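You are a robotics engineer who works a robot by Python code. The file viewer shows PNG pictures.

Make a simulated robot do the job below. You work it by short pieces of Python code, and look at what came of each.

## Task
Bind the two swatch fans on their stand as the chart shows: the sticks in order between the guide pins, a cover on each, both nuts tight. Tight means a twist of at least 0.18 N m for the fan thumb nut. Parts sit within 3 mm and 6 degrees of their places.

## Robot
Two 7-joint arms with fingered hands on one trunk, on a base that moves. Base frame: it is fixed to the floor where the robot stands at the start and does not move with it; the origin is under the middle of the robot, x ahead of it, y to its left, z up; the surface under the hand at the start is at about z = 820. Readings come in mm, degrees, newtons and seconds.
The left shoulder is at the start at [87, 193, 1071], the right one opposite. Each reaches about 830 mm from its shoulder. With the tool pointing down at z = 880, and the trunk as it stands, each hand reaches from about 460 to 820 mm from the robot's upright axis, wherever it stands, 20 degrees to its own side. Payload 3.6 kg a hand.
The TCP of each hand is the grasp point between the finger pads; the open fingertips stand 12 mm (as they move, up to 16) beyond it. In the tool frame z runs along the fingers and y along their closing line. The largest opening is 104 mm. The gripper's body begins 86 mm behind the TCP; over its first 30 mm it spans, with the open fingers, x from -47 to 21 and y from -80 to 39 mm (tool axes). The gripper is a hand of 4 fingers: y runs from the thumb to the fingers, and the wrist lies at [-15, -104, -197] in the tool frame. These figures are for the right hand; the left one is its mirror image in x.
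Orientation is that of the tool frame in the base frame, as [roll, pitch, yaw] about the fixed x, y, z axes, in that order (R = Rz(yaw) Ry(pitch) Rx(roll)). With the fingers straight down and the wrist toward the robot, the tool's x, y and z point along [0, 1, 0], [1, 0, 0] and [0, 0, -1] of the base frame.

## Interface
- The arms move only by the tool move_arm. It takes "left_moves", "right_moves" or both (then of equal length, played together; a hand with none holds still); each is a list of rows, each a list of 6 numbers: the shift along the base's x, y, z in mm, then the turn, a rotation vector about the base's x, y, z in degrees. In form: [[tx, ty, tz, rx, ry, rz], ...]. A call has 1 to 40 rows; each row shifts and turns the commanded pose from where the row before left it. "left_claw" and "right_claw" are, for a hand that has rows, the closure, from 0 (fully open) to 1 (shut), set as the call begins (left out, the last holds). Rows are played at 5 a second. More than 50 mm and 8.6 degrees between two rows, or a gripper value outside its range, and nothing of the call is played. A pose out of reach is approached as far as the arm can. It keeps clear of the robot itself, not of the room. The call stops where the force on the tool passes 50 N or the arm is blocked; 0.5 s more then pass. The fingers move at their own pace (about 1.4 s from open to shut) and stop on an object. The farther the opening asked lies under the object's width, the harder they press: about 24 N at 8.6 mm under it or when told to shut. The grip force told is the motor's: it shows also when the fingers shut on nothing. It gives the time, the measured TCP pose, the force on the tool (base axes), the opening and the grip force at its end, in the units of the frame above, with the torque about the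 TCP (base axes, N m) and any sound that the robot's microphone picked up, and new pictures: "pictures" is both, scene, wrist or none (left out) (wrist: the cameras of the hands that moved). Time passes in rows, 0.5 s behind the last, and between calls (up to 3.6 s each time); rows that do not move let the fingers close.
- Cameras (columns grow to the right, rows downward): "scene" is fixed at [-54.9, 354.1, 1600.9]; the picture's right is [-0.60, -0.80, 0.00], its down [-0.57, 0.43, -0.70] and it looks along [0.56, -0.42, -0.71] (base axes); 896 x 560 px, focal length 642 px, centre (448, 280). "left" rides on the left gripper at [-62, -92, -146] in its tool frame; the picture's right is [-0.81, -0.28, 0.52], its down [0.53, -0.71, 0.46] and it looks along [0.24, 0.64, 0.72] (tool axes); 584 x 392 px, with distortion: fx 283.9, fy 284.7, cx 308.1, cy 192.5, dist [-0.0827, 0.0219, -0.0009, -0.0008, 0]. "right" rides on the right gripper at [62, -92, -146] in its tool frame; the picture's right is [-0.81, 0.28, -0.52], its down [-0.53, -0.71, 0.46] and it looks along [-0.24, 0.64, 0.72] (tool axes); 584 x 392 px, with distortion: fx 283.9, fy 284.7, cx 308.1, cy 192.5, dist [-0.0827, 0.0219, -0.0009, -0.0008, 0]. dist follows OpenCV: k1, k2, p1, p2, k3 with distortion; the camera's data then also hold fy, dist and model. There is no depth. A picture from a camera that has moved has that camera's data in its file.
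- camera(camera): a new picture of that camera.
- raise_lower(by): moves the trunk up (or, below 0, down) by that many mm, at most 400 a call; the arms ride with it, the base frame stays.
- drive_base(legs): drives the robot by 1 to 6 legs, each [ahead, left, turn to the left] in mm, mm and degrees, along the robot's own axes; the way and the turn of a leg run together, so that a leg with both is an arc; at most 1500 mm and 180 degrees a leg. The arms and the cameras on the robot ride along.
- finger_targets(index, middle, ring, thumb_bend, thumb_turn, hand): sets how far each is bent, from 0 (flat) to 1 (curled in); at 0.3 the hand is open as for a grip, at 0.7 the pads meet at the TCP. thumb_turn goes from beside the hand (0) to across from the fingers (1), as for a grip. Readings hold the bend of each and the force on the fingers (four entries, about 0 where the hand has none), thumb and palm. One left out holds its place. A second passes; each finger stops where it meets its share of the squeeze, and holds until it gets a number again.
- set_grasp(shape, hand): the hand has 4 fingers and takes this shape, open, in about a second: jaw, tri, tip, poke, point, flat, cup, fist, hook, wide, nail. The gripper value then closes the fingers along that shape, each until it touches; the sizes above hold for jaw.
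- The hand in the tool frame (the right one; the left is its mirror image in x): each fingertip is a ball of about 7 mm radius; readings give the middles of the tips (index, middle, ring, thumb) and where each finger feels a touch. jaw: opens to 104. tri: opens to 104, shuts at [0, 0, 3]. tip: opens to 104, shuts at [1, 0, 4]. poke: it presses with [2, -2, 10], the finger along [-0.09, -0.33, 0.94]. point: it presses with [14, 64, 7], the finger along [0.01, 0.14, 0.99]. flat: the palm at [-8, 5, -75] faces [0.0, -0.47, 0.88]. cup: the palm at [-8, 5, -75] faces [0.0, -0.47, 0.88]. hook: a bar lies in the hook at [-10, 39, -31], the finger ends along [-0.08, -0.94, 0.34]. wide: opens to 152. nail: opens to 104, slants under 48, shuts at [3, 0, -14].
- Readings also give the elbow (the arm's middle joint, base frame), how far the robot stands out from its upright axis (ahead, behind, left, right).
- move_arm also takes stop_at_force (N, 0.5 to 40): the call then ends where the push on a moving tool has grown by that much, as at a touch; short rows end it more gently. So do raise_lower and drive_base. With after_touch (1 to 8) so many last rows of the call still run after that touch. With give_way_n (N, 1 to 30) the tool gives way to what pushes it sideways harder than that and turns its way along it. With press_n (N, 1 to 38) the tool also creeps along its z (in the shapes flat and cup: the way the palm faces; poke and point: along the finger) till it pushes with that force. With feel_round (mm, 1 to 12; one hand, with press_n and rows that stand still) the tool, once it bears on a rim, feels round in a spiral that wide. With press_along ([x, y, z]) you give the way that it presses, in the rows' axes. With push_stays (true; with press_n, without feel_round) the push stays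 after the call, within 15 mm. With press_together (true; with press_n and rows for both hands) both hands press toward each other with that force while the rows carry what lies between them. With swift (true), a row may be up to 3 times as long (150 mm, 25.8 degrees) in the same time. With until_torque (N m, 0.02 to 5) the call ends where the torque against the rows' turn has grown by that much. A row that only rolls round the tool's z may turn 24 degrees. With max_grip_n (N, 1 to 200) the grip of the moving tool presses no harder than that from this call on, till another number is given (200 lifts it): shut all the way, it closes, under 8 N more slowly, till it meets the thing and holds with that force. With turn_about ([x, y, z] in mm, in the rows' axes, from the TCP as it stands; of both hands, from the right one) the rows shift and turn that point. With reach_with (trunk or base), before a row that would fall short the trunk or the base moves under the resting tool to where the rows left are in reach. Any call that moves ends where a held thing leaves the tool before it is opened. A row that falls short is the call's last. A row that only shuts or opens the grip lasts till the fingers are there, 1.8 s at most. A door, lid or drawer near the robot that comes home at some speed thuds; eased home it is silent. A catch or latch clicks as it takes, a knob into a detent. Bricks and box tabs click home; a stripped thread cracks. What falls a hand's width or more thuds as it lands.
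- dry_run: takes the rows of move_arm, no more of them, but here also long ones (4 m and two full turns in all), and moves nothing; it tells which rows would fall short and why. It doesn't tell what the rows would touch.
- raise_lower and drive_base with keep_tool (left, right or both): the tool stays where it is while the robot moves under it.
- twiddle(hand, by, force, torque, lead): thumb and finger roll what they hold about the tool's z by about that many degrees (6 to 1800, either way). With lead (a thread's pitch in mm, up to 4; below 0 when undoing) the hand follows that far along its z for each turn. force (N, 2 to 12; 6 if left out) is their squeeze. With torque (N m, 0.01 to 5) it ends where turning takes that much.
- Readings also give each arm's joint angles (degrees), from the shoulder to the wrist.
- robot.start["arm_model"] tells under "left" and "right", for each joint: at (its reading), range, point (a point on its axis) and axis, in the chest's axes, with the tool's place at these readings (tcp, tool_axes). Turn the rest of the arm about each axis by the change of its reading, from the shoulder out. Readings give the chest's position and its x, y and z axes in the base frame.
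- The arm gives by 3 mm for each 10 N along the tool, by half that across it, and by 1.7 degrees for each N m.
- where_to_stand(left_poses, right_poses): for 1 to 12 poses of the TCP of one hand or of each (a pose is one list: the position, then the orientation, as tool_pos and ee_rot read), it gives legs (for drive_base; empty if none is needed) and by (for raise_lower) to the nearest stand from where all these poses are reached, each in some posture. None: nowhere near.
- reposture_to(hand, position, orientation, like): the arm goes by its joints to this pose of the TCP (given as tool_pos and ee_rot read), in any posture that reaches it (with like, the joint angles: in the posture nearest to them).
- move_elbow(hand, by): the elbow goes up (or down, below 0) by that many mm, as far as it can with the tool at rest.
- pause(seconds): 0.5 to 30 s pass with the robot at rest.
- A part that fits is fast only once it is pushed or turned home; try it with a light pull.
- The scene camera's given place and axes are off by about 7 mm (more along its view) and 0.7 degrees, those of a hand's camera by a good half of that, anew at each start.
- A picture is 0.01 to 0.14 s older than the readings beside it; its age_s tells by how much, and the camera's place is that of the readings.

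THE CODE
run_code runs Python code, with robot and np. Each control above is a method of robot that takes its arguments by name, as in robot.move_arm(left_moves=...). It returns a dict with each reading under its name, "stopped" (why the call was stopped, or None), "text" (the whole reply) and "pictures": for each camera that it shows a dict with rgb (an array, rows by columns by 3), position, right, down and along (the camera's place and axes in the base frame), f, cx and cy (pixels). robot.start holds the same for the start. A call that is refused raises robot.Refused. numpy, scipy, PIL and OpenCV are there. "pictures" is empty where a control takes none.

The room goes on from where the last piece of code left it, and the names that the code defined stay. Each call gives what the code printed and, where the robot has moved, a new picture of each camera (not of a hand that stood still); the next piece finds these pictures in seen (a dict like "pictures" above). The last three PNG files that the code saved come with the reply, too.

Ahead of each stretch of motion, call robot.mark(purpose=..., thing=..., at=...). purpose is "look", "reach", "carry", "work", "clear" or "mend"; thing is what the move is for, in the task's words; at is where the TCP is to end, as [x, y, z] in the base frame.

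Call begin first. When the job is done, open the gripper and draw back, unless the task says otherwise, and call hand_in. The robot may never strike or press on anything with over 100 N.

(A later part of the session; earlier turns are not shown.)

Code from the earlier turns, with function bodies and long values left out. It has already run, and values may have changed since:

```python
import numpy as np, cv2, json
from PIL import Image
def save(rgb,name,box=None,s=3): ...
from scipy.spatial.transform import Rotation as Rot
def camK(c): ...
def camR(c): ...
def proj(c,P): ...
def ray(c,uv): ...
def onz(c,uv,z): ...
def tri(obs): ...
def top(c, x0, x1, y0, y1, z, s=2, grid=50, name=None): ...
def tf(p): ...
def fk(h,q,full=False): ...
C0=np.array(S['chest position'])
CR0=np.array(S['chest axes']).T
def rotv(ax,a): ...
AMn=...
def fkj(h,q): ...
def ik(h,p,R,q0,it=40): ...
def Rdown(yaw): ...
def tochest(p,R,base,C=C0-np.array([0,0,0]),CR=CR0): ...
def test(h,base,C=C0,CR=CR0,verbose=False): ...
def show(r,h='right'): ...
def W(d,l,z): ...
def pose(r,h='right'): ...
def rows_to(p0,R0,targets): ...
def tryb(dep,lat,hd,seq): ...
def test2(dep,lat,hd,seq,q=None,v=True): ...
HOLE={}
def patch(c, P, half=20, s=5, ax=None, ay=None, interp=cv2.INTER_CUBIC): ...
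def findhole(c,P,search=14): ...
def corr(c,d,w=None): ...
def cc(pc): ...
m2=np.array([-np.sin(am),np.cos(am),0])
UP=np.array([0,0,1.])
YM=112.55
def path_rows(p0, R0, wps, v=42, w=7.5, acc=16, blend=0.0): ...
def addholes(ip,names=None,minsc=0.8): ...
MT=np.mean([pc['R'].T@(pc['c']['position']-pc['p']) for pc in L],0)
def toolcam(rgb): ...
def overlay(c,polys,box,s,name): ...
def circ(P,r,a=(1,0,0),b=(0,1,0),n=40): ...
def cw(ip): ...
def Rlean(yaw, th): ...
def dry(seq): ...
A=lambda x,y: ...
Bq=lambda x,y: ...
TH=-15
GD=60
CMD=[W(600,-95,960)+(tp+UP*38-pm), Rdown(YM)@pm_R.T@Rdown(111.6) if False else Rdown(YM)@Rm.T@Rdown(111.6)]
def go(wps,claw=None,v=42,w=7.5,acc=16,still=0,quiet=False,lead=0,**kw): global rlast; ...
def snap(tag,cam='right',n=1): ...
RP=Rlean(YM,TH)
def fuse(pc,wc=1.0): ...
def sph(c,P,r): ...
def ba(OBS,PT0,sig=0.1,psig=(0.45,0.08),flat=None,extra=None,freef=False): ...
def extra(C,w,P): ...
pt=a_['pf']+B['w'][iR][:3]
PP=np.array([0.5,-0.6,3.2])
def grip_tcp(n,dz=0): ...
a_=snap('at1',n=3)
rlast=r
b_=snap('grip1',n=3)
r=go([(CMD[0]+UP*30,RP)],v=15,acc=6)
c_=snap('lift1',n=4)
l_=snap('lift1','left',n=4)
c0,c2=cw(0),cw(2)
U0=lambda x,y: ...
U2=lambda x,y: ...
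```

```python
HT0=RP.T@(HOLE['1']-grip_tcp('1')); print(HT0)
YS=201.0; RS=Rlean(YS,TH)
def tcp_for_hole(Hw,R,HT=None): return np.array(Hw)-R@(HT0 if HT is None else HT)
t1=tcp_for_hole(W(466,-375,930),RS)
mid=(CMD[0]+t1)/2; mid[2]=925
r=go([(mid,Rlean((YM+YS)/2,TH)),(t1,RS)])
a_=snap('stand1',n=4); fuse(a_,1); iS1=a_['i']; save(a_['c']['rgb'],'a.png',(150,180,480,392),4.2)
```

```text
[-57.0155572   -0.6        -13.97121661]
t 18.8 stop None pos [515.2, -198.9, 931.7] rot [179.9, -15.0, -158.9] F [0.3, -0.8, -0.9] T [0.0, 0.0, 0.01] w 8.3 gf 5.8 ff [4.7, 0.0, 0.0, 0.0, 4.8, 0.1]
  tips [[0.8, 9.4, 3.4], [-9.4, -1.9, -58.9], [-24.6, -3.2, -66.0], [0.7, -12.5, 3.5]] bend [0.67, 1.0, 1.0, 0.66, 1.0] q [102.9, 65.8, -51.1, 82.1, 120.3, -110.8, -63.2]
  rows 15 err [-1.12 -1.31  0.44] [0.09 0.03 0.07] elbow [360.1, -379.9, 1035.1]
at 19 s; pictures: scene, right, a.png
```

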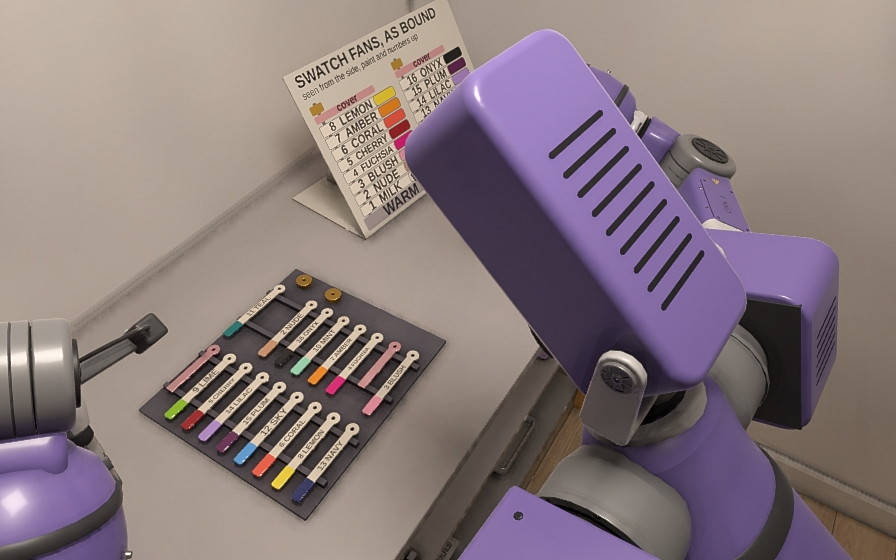

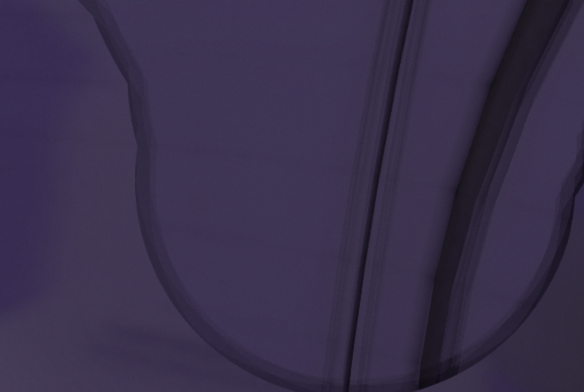

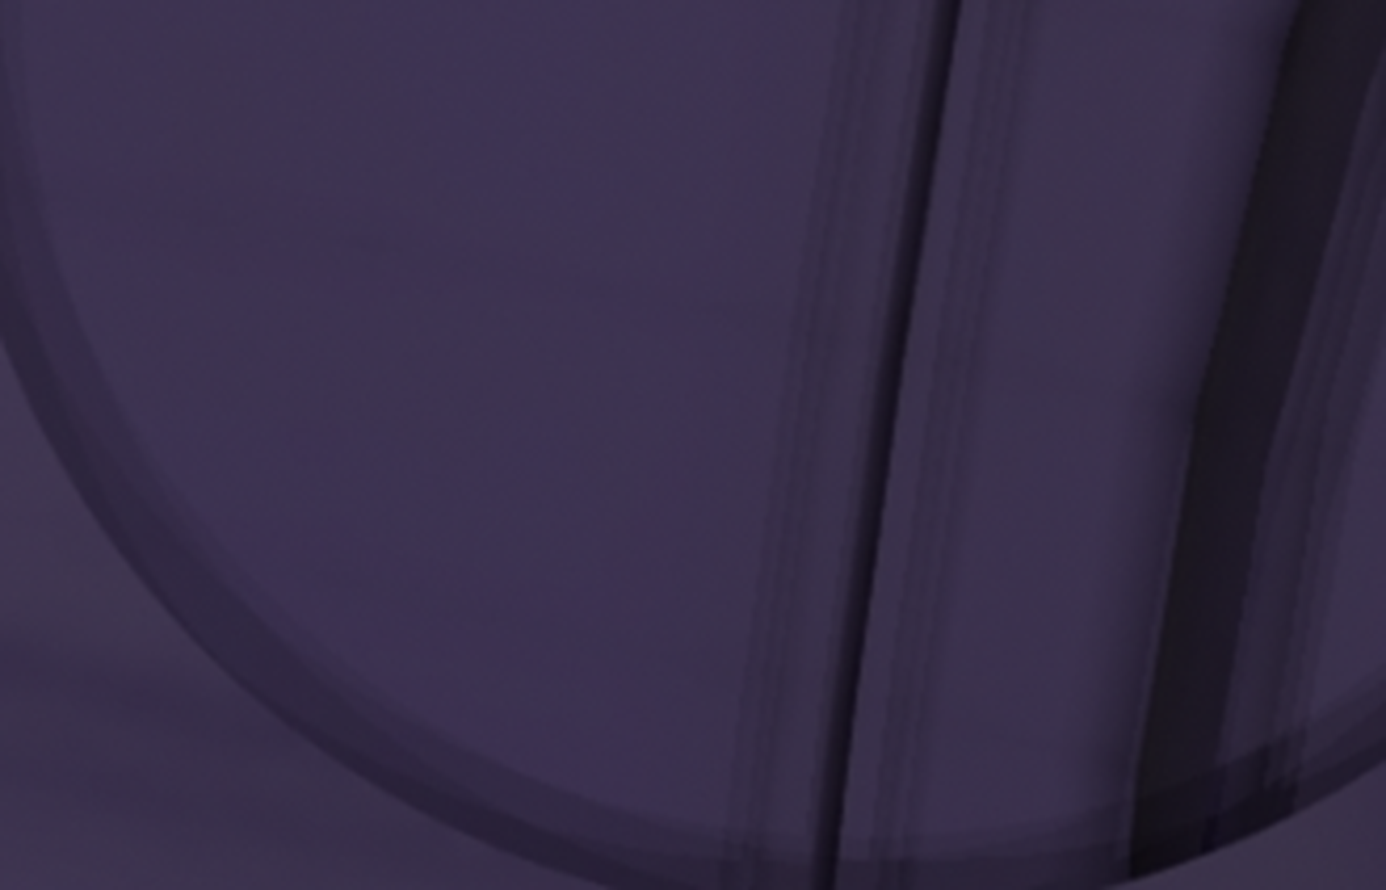

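```python
def chest(r): return np.array(r['chest position']),np.array(r['chest axes']).T
def ikc(p,R,q0,C,CR,it=15):
    h='right'; m=AMn[h]; q=np.array(q0,float); p=CR.T@(p-C); R=CR.T@R
    for k in range(it):
        pp,RR,P,J=fkj(h,q); e=np.r_[p-pp,Rot.from_matrix(R@RR.T).as_rotvec()*200]
        dq=J.T@np.linalg.solve(J@J.T+0.02*np.eye(6),e); n=np.abs(dq).max()
        q=q+dq*min(1,10/max(n,1e-9))
    return q,np.linalg.norm(e)
def camclear(q):
    p,R,P,J=fkj('right',q); cam=p+R@MT; w=P[5]; f=P[4]-P[5]; f/=np.linalg.norm(f)
    ax=J[3:,4]/np.linalg.norm(J[3:,4]); ax=ax*np.sign(ax@f)
    d=cam-w; al=d@ax; return al,np.linalg.norm(d-al*ax)
def swivel(p,R,q0,C,CR,n=40,sgn=1):
    q,e=ikc(p,R,q0,C,CR,40); out=[]; prev=None
    for k in range(n):
        pp,RR,P,J=fkj('right',q); out.append((q.copy(),C+CR@P[3],camclear(q),e))
        N=np.linalg.svd(J)[2][-1]
        if prev is None:
            z=(CR@fkj('right',q+N)[2][3]-CR@P[3])[2]; N=N*np.sign(z)*sgn
        else: N=N*np.sign(N@prev)
        prev=N; q,e=ikc(p,R,q+N*6,C,CR,4)
    return out
C,CR=chest(rlast); qn=np.array(rlast['right_joint angles']); print(camclear(qn))
for th in (-15,0):
  for lat,z in ((-441,882),(-522,882)):
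    R_=Rlean(YS,th); p_=W(406,lat,z); print(th,lat,z)
    for q,el,cl,e in swivel(p_,R_,qn,C,CR,24)[::3]: print('  ',np.round(q),tf(el),np.round(cl),round(e,1))
```

```text
(np.float64(89.37747522372311), np.float64(24.46599082444776))
-15 -441 882
   [ 100.   66.  -53.   69.  114. -113.  -79.] [ 190.4 -485.6 1027.2] [91. 15.] 0.0
   [ 108.   68.  -67.   69.  120. -109.  -81.] [ 187.7 -489.  1044.9] [90. 22.] 0.0
   [ 118.   69.  -81.   69.  124. -106.  -84.] [ 186.5 -490.6 1061.3] [88. 28.] 0.0
   [ 127.   69.  -95.   69.  129. -103.  -86.] [ 186.5 -490.8 1077.1] [86. 33.] 0.0
   [ 137.   68. -109.   69.  133. -100.  -88.] [ 187.6 -489.6 1093.2] [84. 39.] 0.0
   [ 145.   67. -123.   69.  139.  -98.  -91.] [ 190.2 -486.8 1110.4] [81. 44.] 0.0
   [ 153.   64. -137.   69.  145.  -95.  -95.] [ 194.9 -481.6 1129.3] [78. 50.] 0.0
   [ 160.   60. -151.   69.  152.  -92. -100.] [ 202.5 -473.2 1150.1] [73. 57.] 0.0
-15 -522 882
   [ 110.   59.  -56.   39.  100. -124. -101.] [ 230.3 -467.7 1042.5] [86. 34.] 0.0
   [ 115.   60.  -70.   39.  109. -121. -102.] [ 227.5 -470.4 1054.4] [85. 36.] 0.0
   [ 121.   61.  -84.   39.  117. -117. -103.] [ 226.4 -471.6 1066.3] [84. 39.] 0.0
   [ 127.   61.  -99.   39.  125. -115. -105.] [ 226.6 -471.4 1078.3] [82. 43.] 0.0
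   [ 134.   60. -113.   39.  133. -112. -107.] [ 228.4 -469.9 1090.3] [80. 47.] 0.0
   [ 139.   58. -128.   39.  142. -110. -110.] [ 231.8 -466.8 1102.2] [77. 52.] 0.0
   [ 144.   56. -142.   39.  151. -108. -114.] [ 237.1 -462.  1113.9] [73. 56.] 0.0
   [ 147.   53. -155.   39.  161. -106. -117.] [ 244.4 -455.3 1124.7] [69. 61.] 0.0
0 -441 882
   [ 92.  77. -49.  82. 119. -98. -86.] [ 136.2 -504.2 1039.7] [83. 41.] 0.0
   [103.  78. -63.  82. 122. -96. -88.] [ 134.5 -505.7 1052.9] [81. 45.] 0.0
   [114.  79. -77.  82. 125. -93. -89.] [ 133.5 -506.4 1064. ] [79. 48.] 0.0
   [125.  79. -90.  82. 127. -92. -90.] [ 133.2 -506.6 1074.2] [77. 51.] 0.0
   [ 137.   79. -104.   82.  130.  -90.  -92.] [ 133.2 -506.3 1084.5] [75. 54.] 0.0
   [ 148.   78. -118.   82.  132.  -88.  -94.] [ 133.7 -505.6 1095.6] [73. 57.] 0.0
   [ 158.   77. -131.   82.  136.  -86.  -96.] [ 135.  -504.  1108.9] [70. 61.] 0.0
   [ 168.   74. -145.   82.  140.  -83.  -99.] [ 137.8 -500.9 1126. ] [66. 65.] 0.0
0 -522 882
   [  99.   71.  -49.   59.  111. -110. -101.] [ 164.6 -496.6 1038.2] [83. 40.] 0.0
   [ 108.   73.  -64.   59.  117. -107. -102.] [ 161.7 -498.7 1052. ] [81. 45.] 0.0
   [ 117.   74.  -78.   59.  121. -104. -104.] [ 160.2 -499.8 1064.5] [79. 49.] 0.0
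   [ 127.   74.  -92.   59.  126. -102. -106.] [ 159.6 -500.  1076.4] [76. 52.] 0.0
   [ 136.   74. -106.   59.  130. -100. -107.] [ 160.  -499.5 1088.3] [74. 56.] 0.0
   [ 146.   73. -121.   59.  135.  -97. -109.] [ 161.5 -498.1 1101.2] [71. 60.] 0.0
   [ 154.   71. -135.   59.  141.  -95. -112.] [ 164.5 -495.4 1115.6] [67. 64.] 0.0
   [ 161.   67. -149.   59.  148.  -93. -116.] [ 169.9 -490.8 1132.2] [62. 69.] 0.0
at 19 s; pictures: none, as the robot has not moved
```

```python
p,R,P,J=fkj('right',np.zeros(7)); A0=(J[3:]/np.linalg.norm(J[3:],axis=0)).T
print(np.round(A0,3)); print(np.round(P,1),np.round(p,1),np.round(R,3))
Z=dict(A=np.round(A0),P=P,p=p,R=R)
Ssh=P[1]; Wz=P[5]; WT=R.T@(Wz-p); print(WT)
q4s=np.linspace(2,144,400); Wq=np.array([P[3]+rotv(A0[3],np.radians(a))@(Wz-P[3])-Ssh for a in q4s]); Dq=np.linalg.norm(Wq,axis=1); print(Dq[[0,20,40,80,200,-1]])
```

```text
[[ 0. -1.  0.]
 [-1.  0. -0.]
 [ 0.  0. -1.]
 [-0. -1. -0.]
 [ 0.  0. -1.]
 [-0. -1. -0.]
 [ 0.  0. -1.]]
[[  20.  -124.6    0. ]
 [  20.  -192.6    0. ]
 [  20.  -192.6  -93.6]
 [  49.1 -192.6 -312. ]
 [  19.9 -192.6 -404.2]
 [  19.9 -192.5 -600.1]
 [  19.8 -192.5 -655. ]] [ -15.5 -177.4 -820.4] [[ 0.     0.799 -0.602]
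 [ 1.     0.     0.   ]
 [ 0.    -0.602 -0.799]]
[ -15.08691572 -104.40057903 -197.25113561]
[600.98789962 602.80542147 602.30157963 594.34660339 516.80687365 242.03053963]
at 19 s; pictures: none, as the robot has not moved
```

```python
RG=AMn['right']['rg']; PSI=np.radians(np.arange(0,360,3.))
def aik(pc,Rc):
    # all elbow places and both shoulder branches; chest frame
    w=pc+Rc@WT-Ssh; d=np.linalg.norm(w)
    if d>602 or d<242.5: return None
    q4=np.interp(-d,-Dq[30:],q4s[30:]); R4=rotv([0,-1,0],np.radians(q4)); w0=Z['P'][3]+R4@(Wz-Z['P'][3])-Ssh
    u=w/d; u0=w0/np.linalg.norm(w0); k=np.cross(u0,u); R0=Rot.from_rotvec(k/np.linalg.norm(k)*np.arccos(u0@u))
    Rs=Rot.from_rotvec(PSI[:,None]*u)*R0
    e=Rs.as_euler('YXZ',degrees=True); qA=-e
    qB=np.c_[qA[:,0]+180,180-qA[:,1],qA[:,2]+180]
    Rf=Rs*Rot.from_matrix(R4); Rw=Rf.inv()*Rot.from_matrix(Rc@Z['R'].T)
    ew=Rw.as_euler('ZYZ',degrees=True); qw=-ew
    wrap=lambda a,c=0:(a-c+180)%360-180+c
    el=Ssh+Rs.apply(Z['P'][3]-Ssh); f=Rf.apply([0,0,1.]); cd=Rc@(MT-WT); al=f@cd; cl=np.where(al>0,np.sqrt(cd@cd-al**2),93)
    out=[]
    for qs in (qA,qB):
        q=np.c_[wrap(qs[:,0],52),wrap(qs[:,1],62),wrap(qs[:,2]),np.full(len(PSI),q4),wrap(qw[:,0]),qw[:,1],wrap(qw[:,2])]
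        mg=np.minimum(q-RG[:,0],RG[:,1]-q).min(1); out.append((q,mg))
    return out,el,cl
import warnings; warnings.filterwarnings('ignore')
p_,R_=pose(rlast); o,el,cl=aik(CR.T@(p_-C),CR.T@R_); k=np.argmin(np.abs(o[0][0]-qn).sum(1)); print(o[0][0][k],qn,cl[k])
def evalbase(dep,lat,hd,th,br,C_=C0,CR_=CR0,v=False):
    b=W(dep,lat,0); base=(b[0],b[1],hd); res=[]
    T=[(HOLE[n]+60*m2+UP*dz,YM) for n in ('11','3','cL','13') for dz in (0,)]+[(W(406,l,z),YS) for l in (-441,-522) for z in (890,)]
    for i,(p,y) in enumerate(T):
        r=aik(*tochest(p,Rlean(y,th),base,C_,CR_))
        if r is None: return -99,0
        o,el,cl=r; q,mg=o[br]; elw=el@CR_.T+C_
        ok=(elw[:,2]>930)&(elw[:,1]<-80)
        sc=np.where(ok,np.minimum(mg,(cl-55)*1.0),-50); k=np.argmax(sc); res.append(sc[k])
        if v: print('  ',tf(p),np.round(q[k]),np.round(elw[k]),round(cl[k]),round(mg[k]))
    return min(res),res
for br in (0,1):
  for th in (-15,0):
    best=[]
    for dep in (-100,-50,0,50):
        for lat in range(-300,101,50):
            for hd in range(-20,91,10):
                s=evalbase(dep,lat,hd,th,br)
                if s[0]>-20: best.append((round(s[0],1),dep,lat,hd))
    print(br,th,sorted(best)[::-1][:10])
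```

```text
[ 103.01335362   65.99768242  -51.26964595   82.42366401  120.51784881 -110.64372165  -62.93341767] [ 102.9   65.8  -51.1   82.1  120.3 -110.8  -63.2] 24.877443793514715
0 -15 [(np.float64(12.3), -50, -100, 30), (np.float64(12.2), -50, -150, 40), (np.float64(11.7), 0, -150, 30), (np.float64(11.0), -100, -150, 50), (np.float64(10.4), -50, -200, 50), (np.float64(9.8), -100, -200, 60), (np.float64(9.6), -50, -50, 30), (np.float64(9.0), -100, -250, 70), (np.float64(8.8), 0, -200, 40), (np.float64(7.8), 0, -50, 20)]
0 0 [(np.float64(10.0), 50, -200, 40), (np.float64(9.5), -50, 0, 30), (np.float64(9.4), 0, -300, 70), (np.float64(9.0), 0, -250, 60), (np.float64(8.0), -50, -50, 30), (np.float64(7.4), 0, 0, 20), (np.float64(7.4), 0, -300, 80), (np.float64(6.8), 50, -200, 50), (np.float64(6.2), 50, -250, 60), (np.float64(6.2), 0, -200, 50)]
1 -15 [(np.float64(7.4), -100, -300, 90), (np.float64(6.4), -100, -300, 80), (np.float64(6.1), -100, -250, 80), (np.float64(5.9), -100, -200, 70), (np.float64(4.9), -50, -300, 80), (np.float64(3.9), -50, -250, 70), (np.float64(3.4), -100, -100, 60), (np.float64(2.3), -100, -150, 60), (np.float64(2.1), -100, -250, 90), (np.float64(1.6), -100, -150, 70)]
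1 0 [(np.float64(7.6), -100, -300, 90), (np.float64(7.0), -100, -250, 90), (np.float64(6.9), -100, -250, 80), (np.float64(5.7), -100, -200, 80), (np.float64(5.5), -100, -150, 70), (np.float64(5.0), -50, -300, 90), (np.float64(4.6), -50, -250, 80), (np.float64(3.5), -50, -200, 70), (np.float64(2.9), -100, -50, 60), (np.float64(2.8), 0, -300, 80)]
at 19 s; pictures: none, as the robot has not moved
```

```python
for a in [(0,0,17,-15,0),(0,0,17,0,0),(0,-100,25,-15,0),(-50,-100,30,-15,0),(-50,-150,40,-15,0),(0,-150,30,-15,0),(-100,-250,80,-15,1)]:
    print(a); print(np.round(evalbase(*a,v=True)[1]))
```

```text
(0, 0, 17, -15, 0)
   [691.2 -59.9 839.4] [ 128.   20. -106.   71.   76.  -43.   60.] [ 389. -273. 1085.] 93 41
   [436.  -63.4 839.4] [ 160.   27. -139.  137.   38.  -47.  133.] [ 332. -318. 1221.] 93 7
   [689.2  84.5 839.4] [118.  -1. -89.  55.  61. -55.  63.] [ 397. -158. 1040.] 93 22
   [434.1  81.2 839.5] [ 149.    5. -119.  123.   52.  -60.  134.] [ 378. -195. 1187.] 93 21
   [ 406. -441.  890.] [ 152.   15.  133.   68. -134. -101. -148.] [ 358. -291. 1192.] 87 14
   [ 406. -522.  890.] [ 145.   33.  143.   38. -143. -111. -140.] [ 332. -376. 1138.] 79 4
[38.  7. 22. 21. 14.  4.]
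(0, 0, 17, 0, 0)
   [691.2 -59.9 839.4] [121.  15. -91.  68.  58. -64.  55.] [ 396. -242. 1052.] 93 38
   [436.  -63.4 839.4] [ 158.   19. -131.  134.   54.  -61.  121.] [ 348. -273. 1225.] 93 10
   [689.2  84.5 839.4] [120. -11. -89.  43.  56. -65.  56.] [ 387. -103. 1048.] 93 12
   [434.1  81.2 839.5] [ 132.    3. -103.  116.   57.  -87.  111.] [ 398. -180. 1109.] 93 26
   [ 406. -441.  890.] [ 160.   14.  131.   82. -129.  -91. -163.] [ 340. -288. 1228.] 93 9
   [ 406. -522.  890.] [ 153.   28.  132.   58. -132. -100. -158.] [ 329. -356. 1183.] 91 14
[38. 10. 12. 26.  9. 14.]
(0, -100, 25, -15, 0)
   [691.2 -59.9 839.4] [ 129.   19. -107.   73.   69.  -47.   75.] [ 391. -267. 1089.] 93 40
   [436.  -63.4 839.4] [ 160.   15. -135.  135.   44.  -54.  146.] [ 348. -251. 1234.] 93 9
   [689.2  84.5 839.4] [120.  -7. -91.  46.  60. -56.  69.] [ 393. -127. 1045.] 93 16
   [434.1  81.2 839.5] [122.   5. -96. 113.  46. -87. 119.] [ 400. -187. 1054.] 93 28
   [ 406. -441.  890.] [ 155.    3.  124.   93. -126.  -97. -157.] [ 362. -233. 1216.] 91 15
   [ 406. -522.  890.] [ 155.   18.  125.   77. -134.  -99. -155.] [ 344. -311. 1204.] 90 15
[38.  9. 16. 28. 15. 15.]
(-50, -100, 30, -15, 0)
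   [691.2 -59.9 839.4] [ 128.   21. -107.   61.   76.  -44.   64.] [ 389. -275. 1082.] 93 40
   [436.  -63.4 839.4] [ 153.   29. -131.  130.   47.  -57.  131.] [ 345. -323. 1190.] 93 14
   [689.2  84.5 839.4] [120. -11. -91.  21.  71. -50.  51.] [ 387. -105. 1047.] 93 12
   [434.1  81.2 839.5] [ 127.   12. -101.  109.   49.  -79.  117.] [ 398. -227. 1081.] 93 35
   [ 406. -441.  890.] [ 154.   11.  124.   83. -126.  -99. -151.] [ 356. -276. 1207.] 89 16
   [ 406. -522.  890.] [ 155.   28.  129.   65. -137. -100. -145.] [ 323. -358. 1192.] 86 15
[38. 14. 12. 35. 16. 15.]
(-50, -150, 40, -15, 0)
   [691.2 -59.9 839.4] [ 128.   31. -106.   69.   69.  -48.   74.] [ 369. -327. 1082.] 93 41
   [436.  -63.4 839.4] [ 156.   31. -135.  132.   47.  -61.  138.] [ 336. -333. 1199.] 93 12
   [689.2  84.5 839.4] [120.   2. -90.  35.  63. -54.  64.] [ 399. -173. 1046.] 93 25
   [434.1  81.2 839.5] [ 132.   15. -107.  108.   52.  -78.  125.] [ 394. -243. 1105.] 93 36
   [ 406. -441.  890.] [ 155.   13.  116.   95. -123.  -98. -157.] [ 349. -286. 1214.] 91 15
   [ 406. -522.  890.] [ 155.   27.  114.   80. -129. -101. -156.] [ 322. -355. 1198.] 90 14
[38. 12. 25. 36. 15. 14.]
(0, -150, 30, -15, 0)
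   [691.2 -59.9 839.4] [ 129.   19. -108.   73.   66.  -49.   81.] [ 390. -268. 1090.] 93 39
   [436.  -63.4 839.4] [ 157.   13. -131.  132.   49.  -59.  147.] [ 356. -239. 1224.] 93 12
   [689.2  84.5 839.4] [119.  -9. -90.  39.  59. -56.  69.] [ 389. -114. 1045.] 93 14
   [434.1  81.2 839.5] [120.   2. -95. 107.  45. -90. 119.] [ 399. -171. 1047.] 93 25
   [ 406. -441.  890.] [ 156.   -0.  122.  103. -123.  -96. -160.] [ 360. -216. 1224.] 92 12
   [ 406. -522.  890.] [ 156.   14.  120.   90. -130.  -97. -159.] [ 347. -291. 1215.] 92 13
[38. 12. 14. 25. 12. 13.]
(-100, -250, 80, -15, 1)
   [691.2 -59.9 839.4] [-21. 108.  33.  78.  71. -42.  80.] [ 192. -483. 1115.] 93 39
   [436.  -63.4 839.4] [ 10. 141. -12. 138.  38. -46. 162.] [ 211. -393. 1276.] 93 6
   [689.2  84.5 839.4] [-48. 130.  62.  54.  75. -48.  78.] [ 306. -415. 1088.] 93 17
   [434.1  81.2 839.5] [-39. 123.  60. 116.  51. -79. 129.] [ 273. -440. 1112.] 93 24
   [ 406. -441.  890.] [  -0.  132.  -97.   94. -130.  -94. -157.] [ 192. -441. 1228.] 92 15
   [ 406. -522.  890.] [  24.  124. -111.   78. -142.  -95. -151.] [ 105. -466. 1220.] 90 20
[38.  6. 17. 24. 15. 20.]
at 19 s; pictures: none, as the robot has not moved
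```

```python
def evalbase(dep,lat,hd,th,br,C_=C0,CR_=CR0,v=False,zs=890):
    b=W(dep,lat,0); base=(b[0],b[1],hd); res=[]
    T=[(HOLE[n]+60*m2,YM) for n in ('11','3','cL','13')]+[(W(406,l,zs),YS) for l in (-441,-522)]
    for i,(p,y) in enumerate(T):
        r=aik(*tochest(p,Rlean(y,th),base,C_,CR_))
        if r is None: return -99,0
        o,el,cl=r; q,mg=o[br]; elw=el@CR_.T+C_
        ok=(elw[:,2]>930)&(elw[:,1]<-80)&(q[:,4]>-20)&((q[:,2]<0) if br==0 else (q[:,2]>-60))
        sc=np.where(ok,np.minimum(mg,(cl-55)*1.0),-50); k=np.argmax(sc); res.append(sc[k])
        if v: print('  ',tf(p),np.round(q[k]),np.round(elw[k]),round(cl[k]),round(mg[k]))
    return min(res),res
for dz,pit,cx in ((0,34.2,70),(100,34.2,70),(100,25,30),(200,34.2,70),(200,15,0)):
  C_=np.array([cx,0,1082+dz]); CR_=rotv([0,1,0],np.radians(pit))
  for br in (0,1):
    th=-15; best=[]
    for dep in (-50,0,50,100,150):
        for lat in range(-300,101,50):
            for hd in range(-20,91,10):
                s=evalbase(dep,lat,hd,th,br,C_,CR_)
                if s[0]>-20: best.append((float(round(s[0],1)),dep,lat,hd))
    print(dz,pit,cx,'br',br,sorted(best)[::-1][:7])
```

```text
0 34.2 70 br 0 [(1.3, 0, 0, 10), (0.6, 50, 0, 10), (-0.5, 50, -50, 10), (-3.9, 0, -50, 20), (-4.0, 0, 0, 20), (-7.5, -50, -50, 30), (-8.6, -50, -100, 30)]
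0 34.2 70 br 1 [(-8.8, -50, -50, 40), (-18.6, -50, -100, 40)]
100 34.2 70 br 0 [(9.6, 50, 0, 10), (9.3, 0, 0, 20), (8.8, 0, -50, 20), (8.1, -50, -50, 30), (8.0, 50, -100, 20), (6.6, 50, -50, 20), (5.4, 100, 50, 0)]
100 34.2 70 br 1 [(-6.0, 0, -50, 40), (-12.5, -50, -50, 40), (-13.8, -50, -150, 50), (-14.1, 0, 0, 30), (-14.8, -50, -50, 50), (-15.1, 0, -100, 40), (-16.1, 50, 50, 20)]
100 25 30 br 0 [(9.2, 50, 0, 20), (9.2, 50, -50, 20), (8.7, 100, -50, 10), (7.7, 0, -50, 30), (7.4, 100, 0, 10), (6.8, 0, 0, 30), (6.3, 100, -100, 20)]
100 25 30 br 1 [(-5.0, -50, -50, 50), (-5.4, 0, 0, 40), (-8.6, 50, -50, 40), (-12.8, 0, -50, 40), (-13.9, 50, 0, 30), (-13.9, -50, -100, 50), (-16.1, 50, -100, 40)]
200 34.2 70 br 0 [(19.7, 0, -50, 30), (19.5, 50, -100, 30), (17.9, -50, -50, 40), (17.6, 50, 0, 20), (16.1, 100, 0, 10), (15.5, 50, -50, 20), (15.2, 50, -50, 30)]
200 34.2 70 br 1 [(-7.5, 50, 0, 40), (-10.9, 100, 50, 30), (-12.5, 50, -50, 40), (-12.8, -50, -100, 50), (-12.9, 0, -50, 40), (-14.5, 50, 0, 30), (-14.8, 100, 0, 40)]
200 15 0 br 0 [(19.1, 100, 0, 20), (19.0, 100, -50, 30), (17.4, 150, -50, 20), (17.0, 150, 0, 10), (16.7, 50, 0, 40), (16.2, 100, 0, 30), (15.9, 100, -100, 30)]
200 15 0 br 1 [(-14.0, 50, 0, 50), (-15.1, 50, -50, 50), (-15.3, 150, 50, 40), (-17.2, 100, 0, 40), (-19.2, 0, -50, 50), (-19.5, 50, -100, 50)]
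at 19 s; pictures: none, as the robot has not moved
```

```python
robot.mark(purpose='carry',thing='stick 1 MILK',at=[float(x) for x in W(406,-441,845)])
r=robot.raise_lower(by=120,keep_tool='right'); rlast=r; show(r)
print(r['chest position'],r['chest axes'],r['right_elbow'],r['trunk travel left (down, up)'],r['stands out'],r['left_tool_pos'],CMD[0])
print(camclear(np.array(r['right_joint angles'])))
```

```text
t 21.3 stop None pos [514.8, -199.0, 928.5] rot [179.9, -15.1, -158.9] F [0.5, -0.3, -0.5] T [0.0, 0.01, -0.02] w 7.7 gf 6.0 ff [5.0, 0.0, 0.0, 0.0, 5.0, 0.0]
  tips [[0.8, 9.4, 3.4], [-9.4, -1.9, -58.9], [-24.6, -3.2, -66.0], [0.7, -12.5, 3.5]] bend [0.67, 1.0, 1.0, 0.67, 1.0] q [87.3, 62.3, -60.1, 74.6, 115.2, -99.2, -76.9]
[44.3, 13.1, 1200.1] [[0.8578, 0.2623, -0.4421], [-0.2924, 0.9563, 0.0], [0.4228, 0.1292, 0.897]] [346.0, -372.8, 1122.7] [-422.0, 114.0] [567.0, 260.0, 515.0, 551.0] [379.4, 442.9, 1206.7] [ 516.31679891 -197.5921831   931.26155312]
(np.float64(85.44368465149422), np.float64(35.851949390080286))
at 21 s; pictures: scene, left
```

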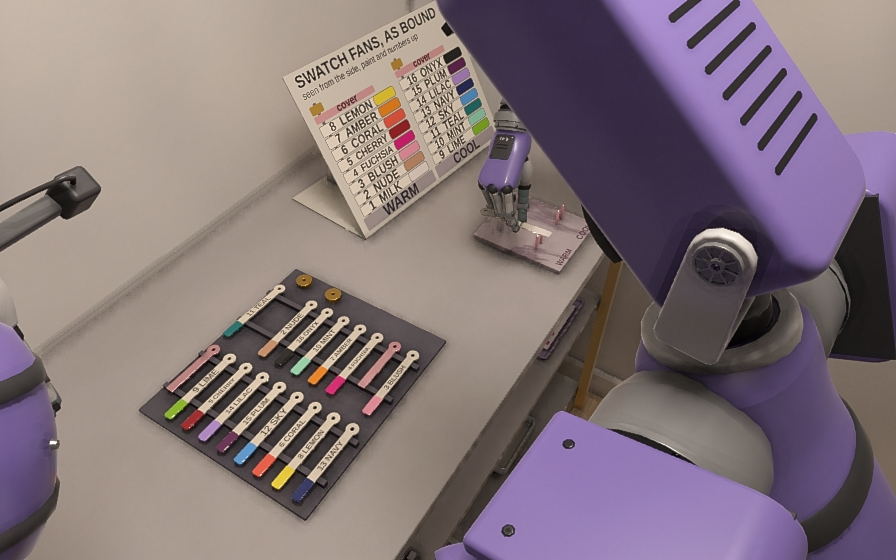

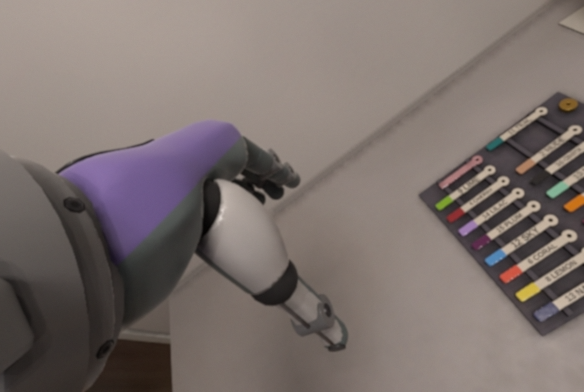

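```python
def trunk(dz): 
    return np.array([70.5-24.3*dz/118,0,1082+dz]),rotv([0,1,0],np.radians(34.2-8.0*dz/118))
for dz in (118,170,225):
  C_,CR_=trunk(dz)
  for th in (-15,-8):
    best=[]
    for dep in (-25,0):
        for lat in range(-200,51,25):
            for hd in range(10,61,5):
                s=evalbase(dep,lat,hd,th,0,C_,CR_)
                if s[0]>-20: best.append((float(round(s[0],1)),dep,lat,hd))
    print(dz,th,sorted(best)[::-1][:8],'here',np.round(evalbase(0,0,17,th,0,C_,CR_)[1]))
```

```text
118 -15 [(11.2, -25, -50, 30), (10.9, 0, -25, 25), (10.9, 0, -50, 25), (9.9, 0, 0, 30), (9.6, -25, -25, 30), (9.5, 0, -100, 30), (9.4, 0, -75, 30), (9.4, -25, -75, 35)] here 0
118 -8 [(15.5, 0, -25, 25), (15.2, 0, 0, 25), (15.2, -25, 0, 30), (14.3, -25, -25, 30), (13.4, 0, -25, 30), (12.9, 0, -50, 30), (12.9, 0, -75, 30), (11.9, -25, 0, 35)] here 0
170 -15 [(17.5, 0, -75, 35), (17.2, 0, -50, 35), (16.8, 0, -25, 35), (16.8, -25, -50, 40), (16.0, 0, -25, 30)] here 0
170 -8 [(20.8, 0, -50, 35), (19.0, 0, -25, 35), (18.5, 0, 0, 30), (17.6, 0, 0, 35), (16.8, 0, -25, 30)] here 0
225 -15 [(21.3, 0, -50, 45), (21.0, 0, -75, 45)] here 0
225 -8 [(18.7, 0, -25, 40)] here 0
at 21 s; pictures: none, as the robot has not moved
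```

```python
def simpath(q,wps,C,CR,k=0,qref=None,n=30):
    p0,R0,_,_=fkj('right',q); p0=C+CR@p0; R0=CR@R0
    for p1,R1 in wps:
        rv=Rot.from_matrix(R1@R0.T).as_rotvec()
        for t in np.linspace(0,1,n+1)[1:]:
            q,e=ikc(p0+(p1-p0)*t,Rot.from_rotvec(rv*t).as_matrix()@R0,q,C,CR,3)
        p0,R0=p1,R1
    return q
qm=np.array([109.8,24.4,-70.4,82.1,54.9,-67.0,55.4])
print(np.round(simpath(qm,[(mid,Rlean((YM+YS)/2,TH)),(t1,RS)],C,CR),1),'real [102.9, 65.8, -51.1, 82.1, 120.3, -110.8, -63.2]')
print(np.round(simpath(np.array([122.8,28.0,-71.8,96.8,57.9,-89.3,59.0]),[(np.array([646.1,171.1,871.1]),Rdown(YM))],C,CR),1),'real [115.0, 20.1, -76.2, 78.7, 50.6, -75.4, 52.8]')
print(np.round(simpath(np.array([115.0,20.1,-76.2,78.7,50.6,-75.4,52.8]),[(np.array([639.1,188.2,848.8]),RP)],C,CR),1),'real [108.5, 23.9, -72.0, 80.4, 54.0, -64.0, 55.4]')
for dz,dep,lat,hd in ((118,0,-25,25),(170,0,-50,35),(225,0,-60,43)):
    C_,CR_=trunk(dz); b=W(dep,lat,0); print(dz,dep,lat,hd,np.round(evalbase(dep,lat,hd,-15,0,C_,CR_,v=True)[1]))
    for l in (-441,-522):
        o,el,cl=aik(*tochest(W(406,l,885),RS,(b[0],b[1],hd),C_,CR_)); q,mg=o[0]
        print('   ',l,[(int(q[k,0]),int(q[k,1]),int(q[k,2]),int(cl[k])) for k in range(len(q)) if mg[k]>3 and q[k,2]<0 and q[k,4]>0][::2])
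```

```text
[ 103.8   65.9  -52.4   82.2  120.6 -110.3  -63. ] real [102.9, 65.8, -51.1, 82.1, 120.3, -110.8, -63.2]
[115.3  20.4 -76.9  79.3  50.7 -75.2  53.5] real [115.0, 20.1, -76.2, 78.7, 50.6, -75.4, 52.8]
[108.   23.8 -71.4  80.6  53.6 -64.4  55.5] real [108.5, 23.9, -72.0, 80.4, 54.0, -64.0, 55.4]
   [691.2 -59.9 839.4] [ 107.   22. -108.   62.   65.  -33.   66.] [ 358. -286. 1137.] 93 39
   [436.  -63.4 839.4] [ 118.   39. -129.  128.   20.  -60.  127.] [ 322. -370. 1181.] 93 16
   [689.2  84.5 839.4] [ 99.  -1. -91.  40.  55. -42.  63.] [ 362. -159. 1099.] 93 22
   [434.1  81.2 839.5] [ 109.   15. -115.  113.   30.  -72.  126.] [ 369. -245. 1138.] 93 31
   [ 406. -441.  890.] [ 128.   72. -132.   69.  142.  -83. -100.] [ 184. -482. 1197.] 66 15
   [ 406. -522.  890.] [ 119.   65. -133.   40.  150.  -96. -117.] [ 218. -465. 1179.] 67 14
118 0 -25 25 [38. 16. 22. 31. 11. 12.]
    -441 [(133, 69, -141, 69), (126, 71, -130, 66), (117, 73, -116, 62), (106, 74, -101, 58), (94, 74, -84, 54), (82, 73, -68, 49), (73, 72, -53, 44), (65, 70, -41, 39), (60, 67, -31, 34), (56, 64, -23, 29), (54, 61, -16, 24)]
    -522 [(120, 62, -140, 70), (117, 64, -131, 67), (113, 65, -122, 65), (109, 66, -113, 63), (104, 67, -103, 60), (99, 67, -93, 58), (94, 67, -82, 55), (89, 66, -72, 52), (85, 66, -62, 50), (81, 65, -53, 48), (77, 63, -44, 46)]
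   [691.2 -59.9 839.4] [  98.   30. -109.   61.   56.  -30.   77.] [ 326. -325. 1164.] 93 38
   [436.  -63.4 839.4] [ 101.   46. -124.  124.   11.  -64.  129.] [ 279. -400. 1179.] 93 20
   [689.2  84.5 839.4] [ 90.   6. -90.  37.  50. -38.  68.] [ 344. -195. 1125.] 93 29
   [434.1  81.2 839.5] [  93.   22. -111.  108.   21.  -74.  125.] [ 332. -284. 1133.] 93 36
   [ 406. -441.  890.] [ 112.   84. -124.   72.  140.  -77. -102.] [ 113. -500. 1227.] 73 23
   [ 406. -522.  890.] [  98.   78. -116.   47.  145.  -89. -117.] [ 138. -492. 1210.] 72 19
170 0 -50 35 [38. 20. 29. 36. 18. 17.]
    -441 [(125, 80, -142, 76), (107, 83, -119, 73), (77, 83, -85, 69), (50, 82, -53, 66), (34, 80, -32, 61), (27, 77, -20, 57), (23, 73, -11, 52), (21, 70, -5, 47)]
    -522 [(110, 74, -139, 77), (104, 76, -127, 74), (95, 77, -113, 72), (85, 78, -98, 70), (74, 78, -81, 67), (64, 77, -66, 64), (55, 76, -52, 61), (49, 74, -40, 59), (44, 72, -30, 56), (41, 70, -21, 53), (39, 68, -14, 50), (38, 66, -7, 48), (37, 64, -1, 46)]
   [691.2 -59.9 839.4] [  86.   34. -106.   55.   50.  -24.   82.] [ 293. -345. 1188.] 93 41
   [436.  -63.4 839.4] [  84.   51. -119.  117.    3.  -63.  132.] [ 234. -417. 1195.] 93 27
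   [689.2  84.5 839.4] [  88.    4. -126.   23.   84.  -22.   70.] [ 329. -192. 1173.] 93 21
   [434.1  81.2 839.5] [  78.   27. -106.  102.   13.  -72.  125.] [ 288. -311. 1146.] 93 41
   [ 406. -441.  890.] [  17.   84.  -38.   67.  139.  -73. -106.] [  65. -501. 1251.] 78 25
   [ 406. -522.  890.] [  45.   78.  -68.   39.  143.  -88. -121.] [  93. -492. 1224.] 76 21
225 0 -60 43 [38. 27. 21. 38. 23. 21.]
    -441 [(100, 84, -133, 84), (68, 85, -97, 82), (32, 84, -55, 79), (13, 82, -31, 76), (4, 79, -18, 73), (1, 76, -9, 70), (0, 73, -3, 66)]
    -522 [(70, 77, -110, 81), (62, 77, -96, 80), (53, 77, -82, 78), (45, 77, -69, 76), (38, 76, -56, 74), (32, 75, -45, 73), (28, 73, -35, 71), (25, 72, -26, 68), (23, 70, -18, 66), (21, 68, -11, 64), (21, 66, -5, 63)]
at 21 s; pictures: none, as the robot has not moved
```

```python
ORDER_W=['1','2','3','4','5','6','7','8','cR']; ORDER_C=['9','10','11','12','13','14','15','16','cL']
def basechest(dep,lat,hd,dz):
    C_,CR_=trunk(dz); Rb=rotv([0,0,1],np.radians(hd)); return W(dep,lat,0)+Rb@C_,Rb@CR_
def simjob(dep,lat,hd,dz,v=False,n=8):
    q=np.array(rlast['right_joint angles']); p_,R_=pose(rlast)
    for t in np.linspace(0,1,11):
        Cc,CRc=basechest(dep*t,lat*t,17+(hd-17)*t,118+(dz-118)*t); q,e=ikc(p_,R_,q,Cc,CRc,5)
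    out=[]
    for k,nm in enumerate(ORDER_W+ORDER_C):
        l=-441 if k<9 else -522; ps=W(406,l,885); g=HOLE[nm]+60*m2
        if k>0:
            q=simpath(q,[(g+UP*20,RP)],Cc,CRc,n=n); qg=q.copy()
        else: qg=q
        q=simpath(q,[(ps,RS)],Cc,CRc,n=n)
        mg=lambda q:np.minimum(q-RG[:,0],RG[:,1]-q).min()
        out.append((mg(qg),mg(q),camclear(q)[1],q[1],min(qg[3],q[3])))
        if v: print(nm,np.round(qg),np.round(q),round(camclear(q)[1]))
    o=np.array(out); return np.round([o[:,0].min(),o[:,1].min(),o[:,2].min(),o[:,3].max(),o[:,4].min()])
for a in [(0,-50,35,170),(0,-55,38,200),(0,-40,38,200),(0,-60,42,220),(10,-60,36,200),(15,-60,38,220)]:
    print(a,simjob(*a))
simjob(0,-55,38,200,True)
```

```text
(0, -50, 35, 170) [-44.  14.  68.  85.  44.]
(0, -55, 38, 200) [-45.  12.  74.  85.  38.]
(0, -40, 38, 200) [-27. -43.  73.  83.  32.]
(0, -60, 42, 220) [-81. -33.  80.  85.  36.]
(10, -60, 36, 200) [-28. -46.  74.  85.  39.]
(15, -60, 38, 220) [-27. -49.  78.  85.  44.]
1 [ 60.  88. -68.  87. 133. -71. -88.] [  56.   83.  -70.   68.  136.  -76. -103.] 74
2 [ 72.  41. -73.  82.  32. -48.  75.] [  60.   83.  -74.   68.  137.  -76. -103.] 75
3 [ 45.  68. -64. 124.  14. -45.  84.] [  62.   83.  -77.   68.  137.  -75. -103.] 75
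4 [ 56.  58. -68. 115.  19. -51.  85.] [  66.   84.  -81.   68.  138.  -75. -104.] 75
5 [ 79.  18. -80.  65.  29. -52.  83.] [  68.   84.  -84.   68.  139.  -75. -104.] 75
6 [ 64.  27. -73.  99.  13. -72.  92.] [ 70.  85. -86.  74. 141. -70. -99.] 77
7 [ 65.  53. -76. 108.  21. -53.  89.] [  73.   84.  -90.   68.  140.  -74. -104.] 76
8 [ 62.  35. -75. 111.  12. -70.  92.] [  75.   85.  -92.   72.  141.  -72. -102.] 77
cR [ 61.  67. -79. 120.  16. -42.  88.] [  79.   84.  -96.   68.  141.  -74. -105.] 77
9 [ 90.  19. -98.  61.  41. -41.  87.] [  76.   78.  -98.   44.  146.  -87. -118.] 75
10 [ 81.  67. -95. 103.  37. -25.  70.] [  78.   77. -102.   41.  147.  -88. -121.] 76
11 [ 115.    9. -173.   61.  160.    5.   30.] [  73.   77.  -95.   41.  145.  -89. -120.] 75
12 [ 71.  47. -81. 106.  22. -51.  86.] [  76.   78.  -99.   43.  146.  -88. -120.] 75
13 [ 62.  61. -80. 123.  15. -46.  85.] [  79.   77. -104.   42.  148.  -87. -120.] 76
14 [ 83.  43. -93.  93.  30. -42.  87.] [  81.   77. -106.   42.  149.  -87. -121.] 76
15 [ 80.  48. -91. 101.  26. -42.  86.] [  83.   77. -109.   42.  150.  -87. -121.] 77
16 [ 126.   20. -173.   96.  163.   28.    9.] [  84.   76. -112.   41.  152.  -87. -122.] 77
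cL [ 105.  -14. -192.   38.  190.   -8.   30.] [  81.   77. -107.   41.  150.  -87. -121.] 77
at 21 s; pictures: none, as the robot has not moved
```

```python
r=robot.drive_base(legs=[[-4,-50,19]],keep_tool='right'); rlast=r; show(r); print(r['robot x, y, heading'],r['chest position'],r['stands out'])
if r['stopped'] is None:
    r=robot.raise_lower(by=65,keep_tool='right'); rlast=r; show(r); print(r['robot x, y, heading'],r['chest position'],r['chest axes'],r['stands out'],r['right_elbow'])
print(camclear(np.array(r['right_joint angles'])))
a_=snap('stand1',n=4); fuse(a_,0); iS1=a_['i']; save(a_['c']['rgb'],'a.png',(150,180,480,392),4.2)
```

```text
t 24.7 stop None pos [514.1, -201.4, 930.4] rot [179.8, -15.1, -159.0] F [0.1, -0.1, -0.1] T [0.01, 0.0, -0.04] w 7.7 gf 5.7 ff [4.9, 0.0, 0.0, 0.0, 5.0, 0.0]
  tips [[0.8, 9.4, 3.4], [-9.4, -1.9, -58.9], [-24.6, -3.2, -66.0], [0.7, -12.5, 3.5]] bend [0.67, 1.0, 1.0, 0.67, 1.0] q [70.3, 95.1, -61.4, 94.6, 132.8, -79.2, -80.4]
[16.3, -47.5, 36.3] [57.2, -16.9, 1198.4] [567.0, 260.0, 516.0, 617.0]
t 26.4 stop None pos [515.3, -200.3, 930.3] rot [179.8, -15.1, -159.0] F [-1.1, 0.2, 0.0] T [-0.02, 0.02, 0.01] w 7.7 gf 5.9 ff [5.1, 0.0, 0.0, 0.1, 5.1, 0.1]
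  tips [[0.8, 9.4, 3.4], [-9.4, -1.9, -58.9], [-24.6, -3.2, -66.0], [0.7, -12.5, 3.5]] bend [0.67, 1.0, 1.0, 0.67, 1.0] q [64.0, 85.4, -69.5, 85.0, 129.9, -75.2, -85.1]
[16.3, -47.5, 36.3] [37.5, -33.2, 1266.9] [[0.7714, 0.5559, -0.3096], [-0.5846, 0.8113, 0.0], [0.2512, 0.181, 0.9509]] [567.0, 260.0, 502.0, 616.0] [381.2, -401.7, 1229.8]
(np.float64(62.375300509020384), np.float64(68.5169528796586))
at 26 s; pictures: scene, left, a.png
```

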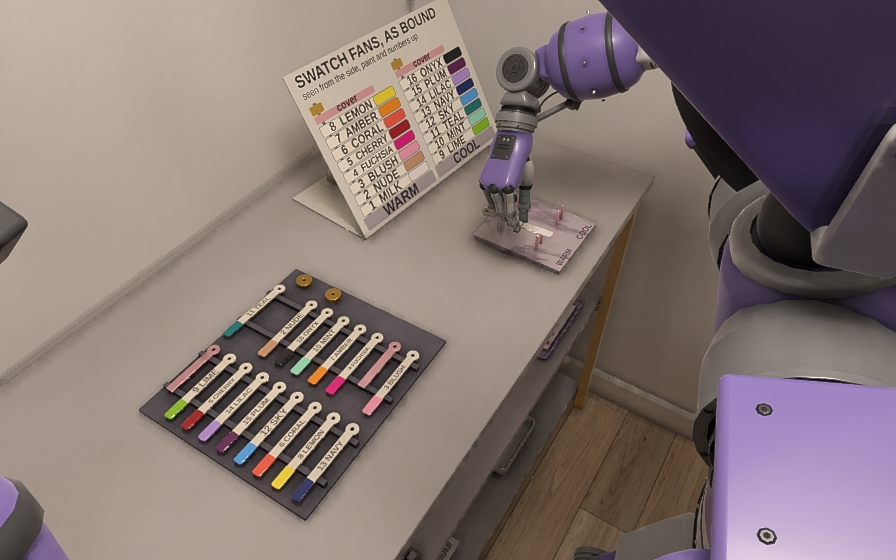

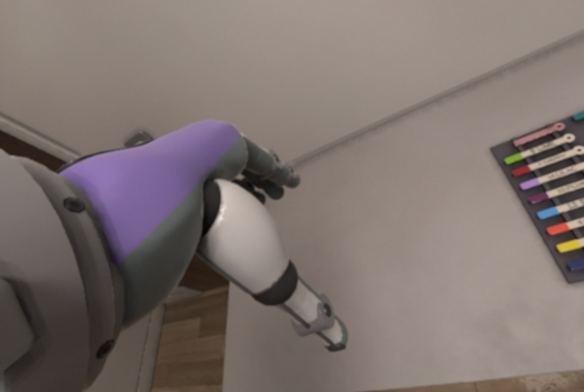

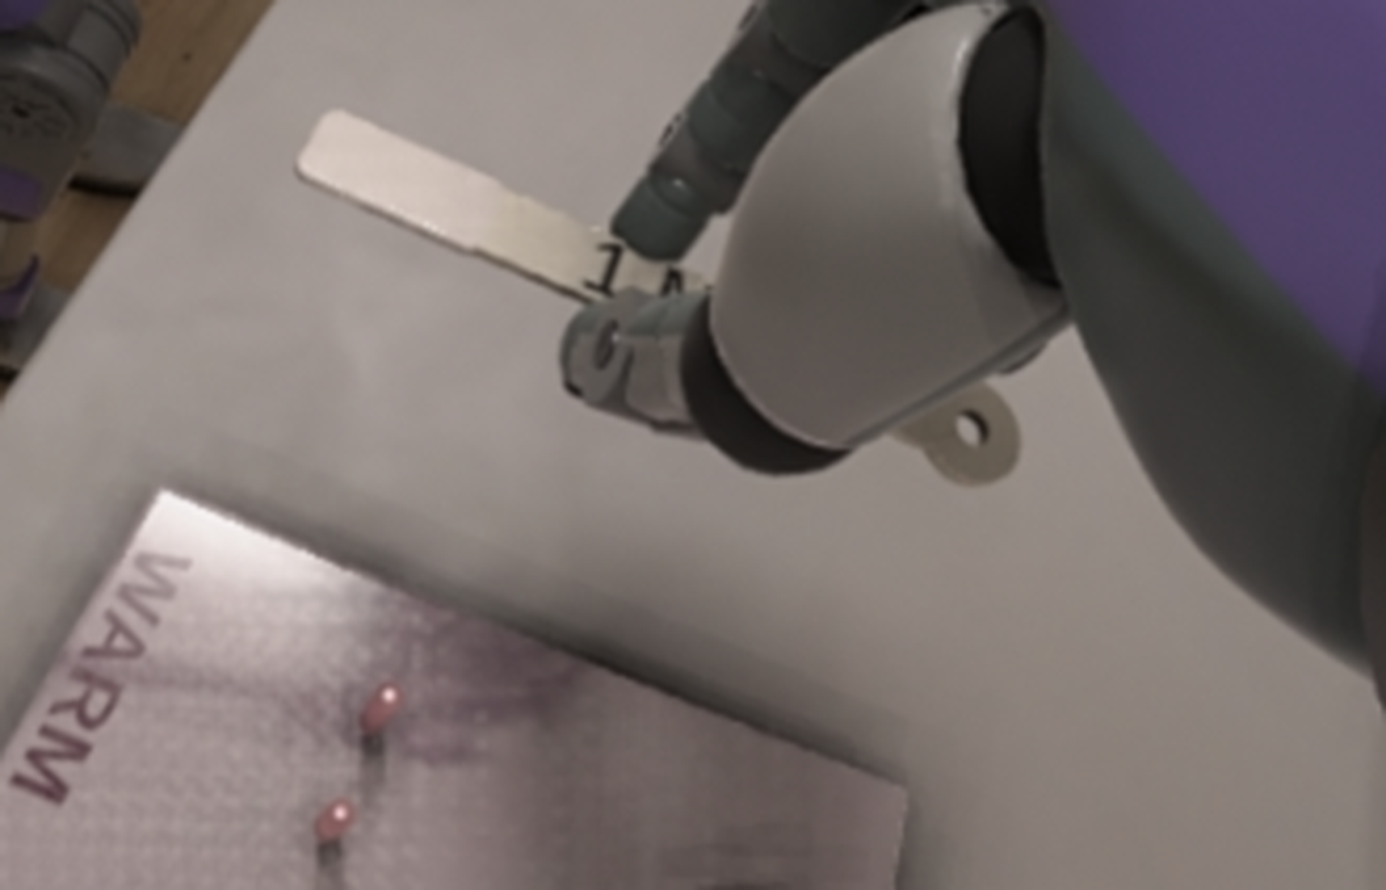

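```python
from scipy.ndimage import map_coordinates, gaussian_filter1d
DIM=dict(w=6.05,R=9.1,r=2.85,a0=85.0,L=115.0,pw=6.5,hp=0.3,Lc=84.0)
def stick_samples(D,cover=False):
    # stick frame: x along the stick from the hole to the painted end, z up, y = z cross x ; points and outward normals
    P=[];N=[];T=[]
    def add(p,n,t): P.append(p);N.append(n);T.append(t)
    for t in np.radians(np.arange(0,360,15)): add([D['r']*np.cos(t),D['r']*np.sin(t),0],[-np.cos(t),-np.sin(t),0],'hole')
    for t in np.radians(np.arange(55,306,7)): add([D['R']*np.cos(t),D['R']*np.sin(t),0],[np.cos(t),np.sin(t),0],'ring')
    for s in (1,-1):
        for a in np.arange(10,82.1,1.0): add([a,s*D['w'],0],[0,s,0],'side%+d'%s)
        if not cover:
            for a in np.arange(88,111.1,1.0): add([a,s*D['pw'],D['hp']],[0,s,0],'paint%+d'%s)
    for b in np.arange(-4,4.1,0.8):
        if cover: add([D['Lc'],b,0],[1,0,0],'end')
        else: add([D['L'],b*.85,D['hp']],[1,0,0],'end'); add([D['a0'],b,D['hp']/2],[-1,0,0],'start')
    return np.array(P,float),np.array(N,float),np.array(T)
def edge_find(img,uv,n,rng=2.5,inner=0.15):
    t=np.arange(-rng-2,rng+2.01,0.125)
    xy=uv[:,None,:]+t[None,:,None]*n[:,None,:]; tg=np.c_[-n[:,1],n[:,0]]
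    prof=0
    for o in (-0.6,0,0.6):
        q=xy+o*tg[:,None,:]
        prof=prof+np.stack([map_coordinates(img[...,k],[q[...,1],q[...,0]],order=3,prefilter=False,mode='nearest') for k in range(3)],-1)/3
    d=np.gradient(prof,0.125,axis=1); lum=d.mean(-1,keepdims=True); g=np.sqrt(lum[...,0]**2+4*((d-lum)**2).mean(-1))
    off=np.full(len(uv),np.nan); st=np.zeros(len(uv))
    for i in range(len(uv)):
        gi=g[i]; pk=[k for k in range(1,len(t)-1) if gi[k]>=gi[k-1] and gi[k]>gi[k+1] and abs(t[k])<=rng]
        if not pk: continue
        mx=max(gi[k] for k in pk); pk=[k for k in pk if gi[k]>max(0.3*mx,2.5)]
        if not pk: continue
        k=min(pk,key=lambda k:abs(t[k])+inner*t[k]-0.8*gi[k]/mx)
        off[i]=t[k]+0.125*0.5*(gi[k-1]-gi[k+1])/(gi[k-1]-2*gi[k]+gi[k+1]); st[i]=gi[k]
    return off,st
from scipy.ndimage import spline_filter
def prep(rgb): return np.stack([spline_filter(cv2.GaussianBlur(rgb[...,k].astype(np.float32),(0,0),0.4),3) for k in range(3)],-1)
from matplotlib.path import Path as MPath
```

```text
Traceback (most recent call last):
  File "code42", line 37, in <module>
    from matplotlib.path import Path as MPath
ModuleNotFoundError: No module named 'matplotlib'
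at 26 s; pictures: none, as the robot has not moved
```

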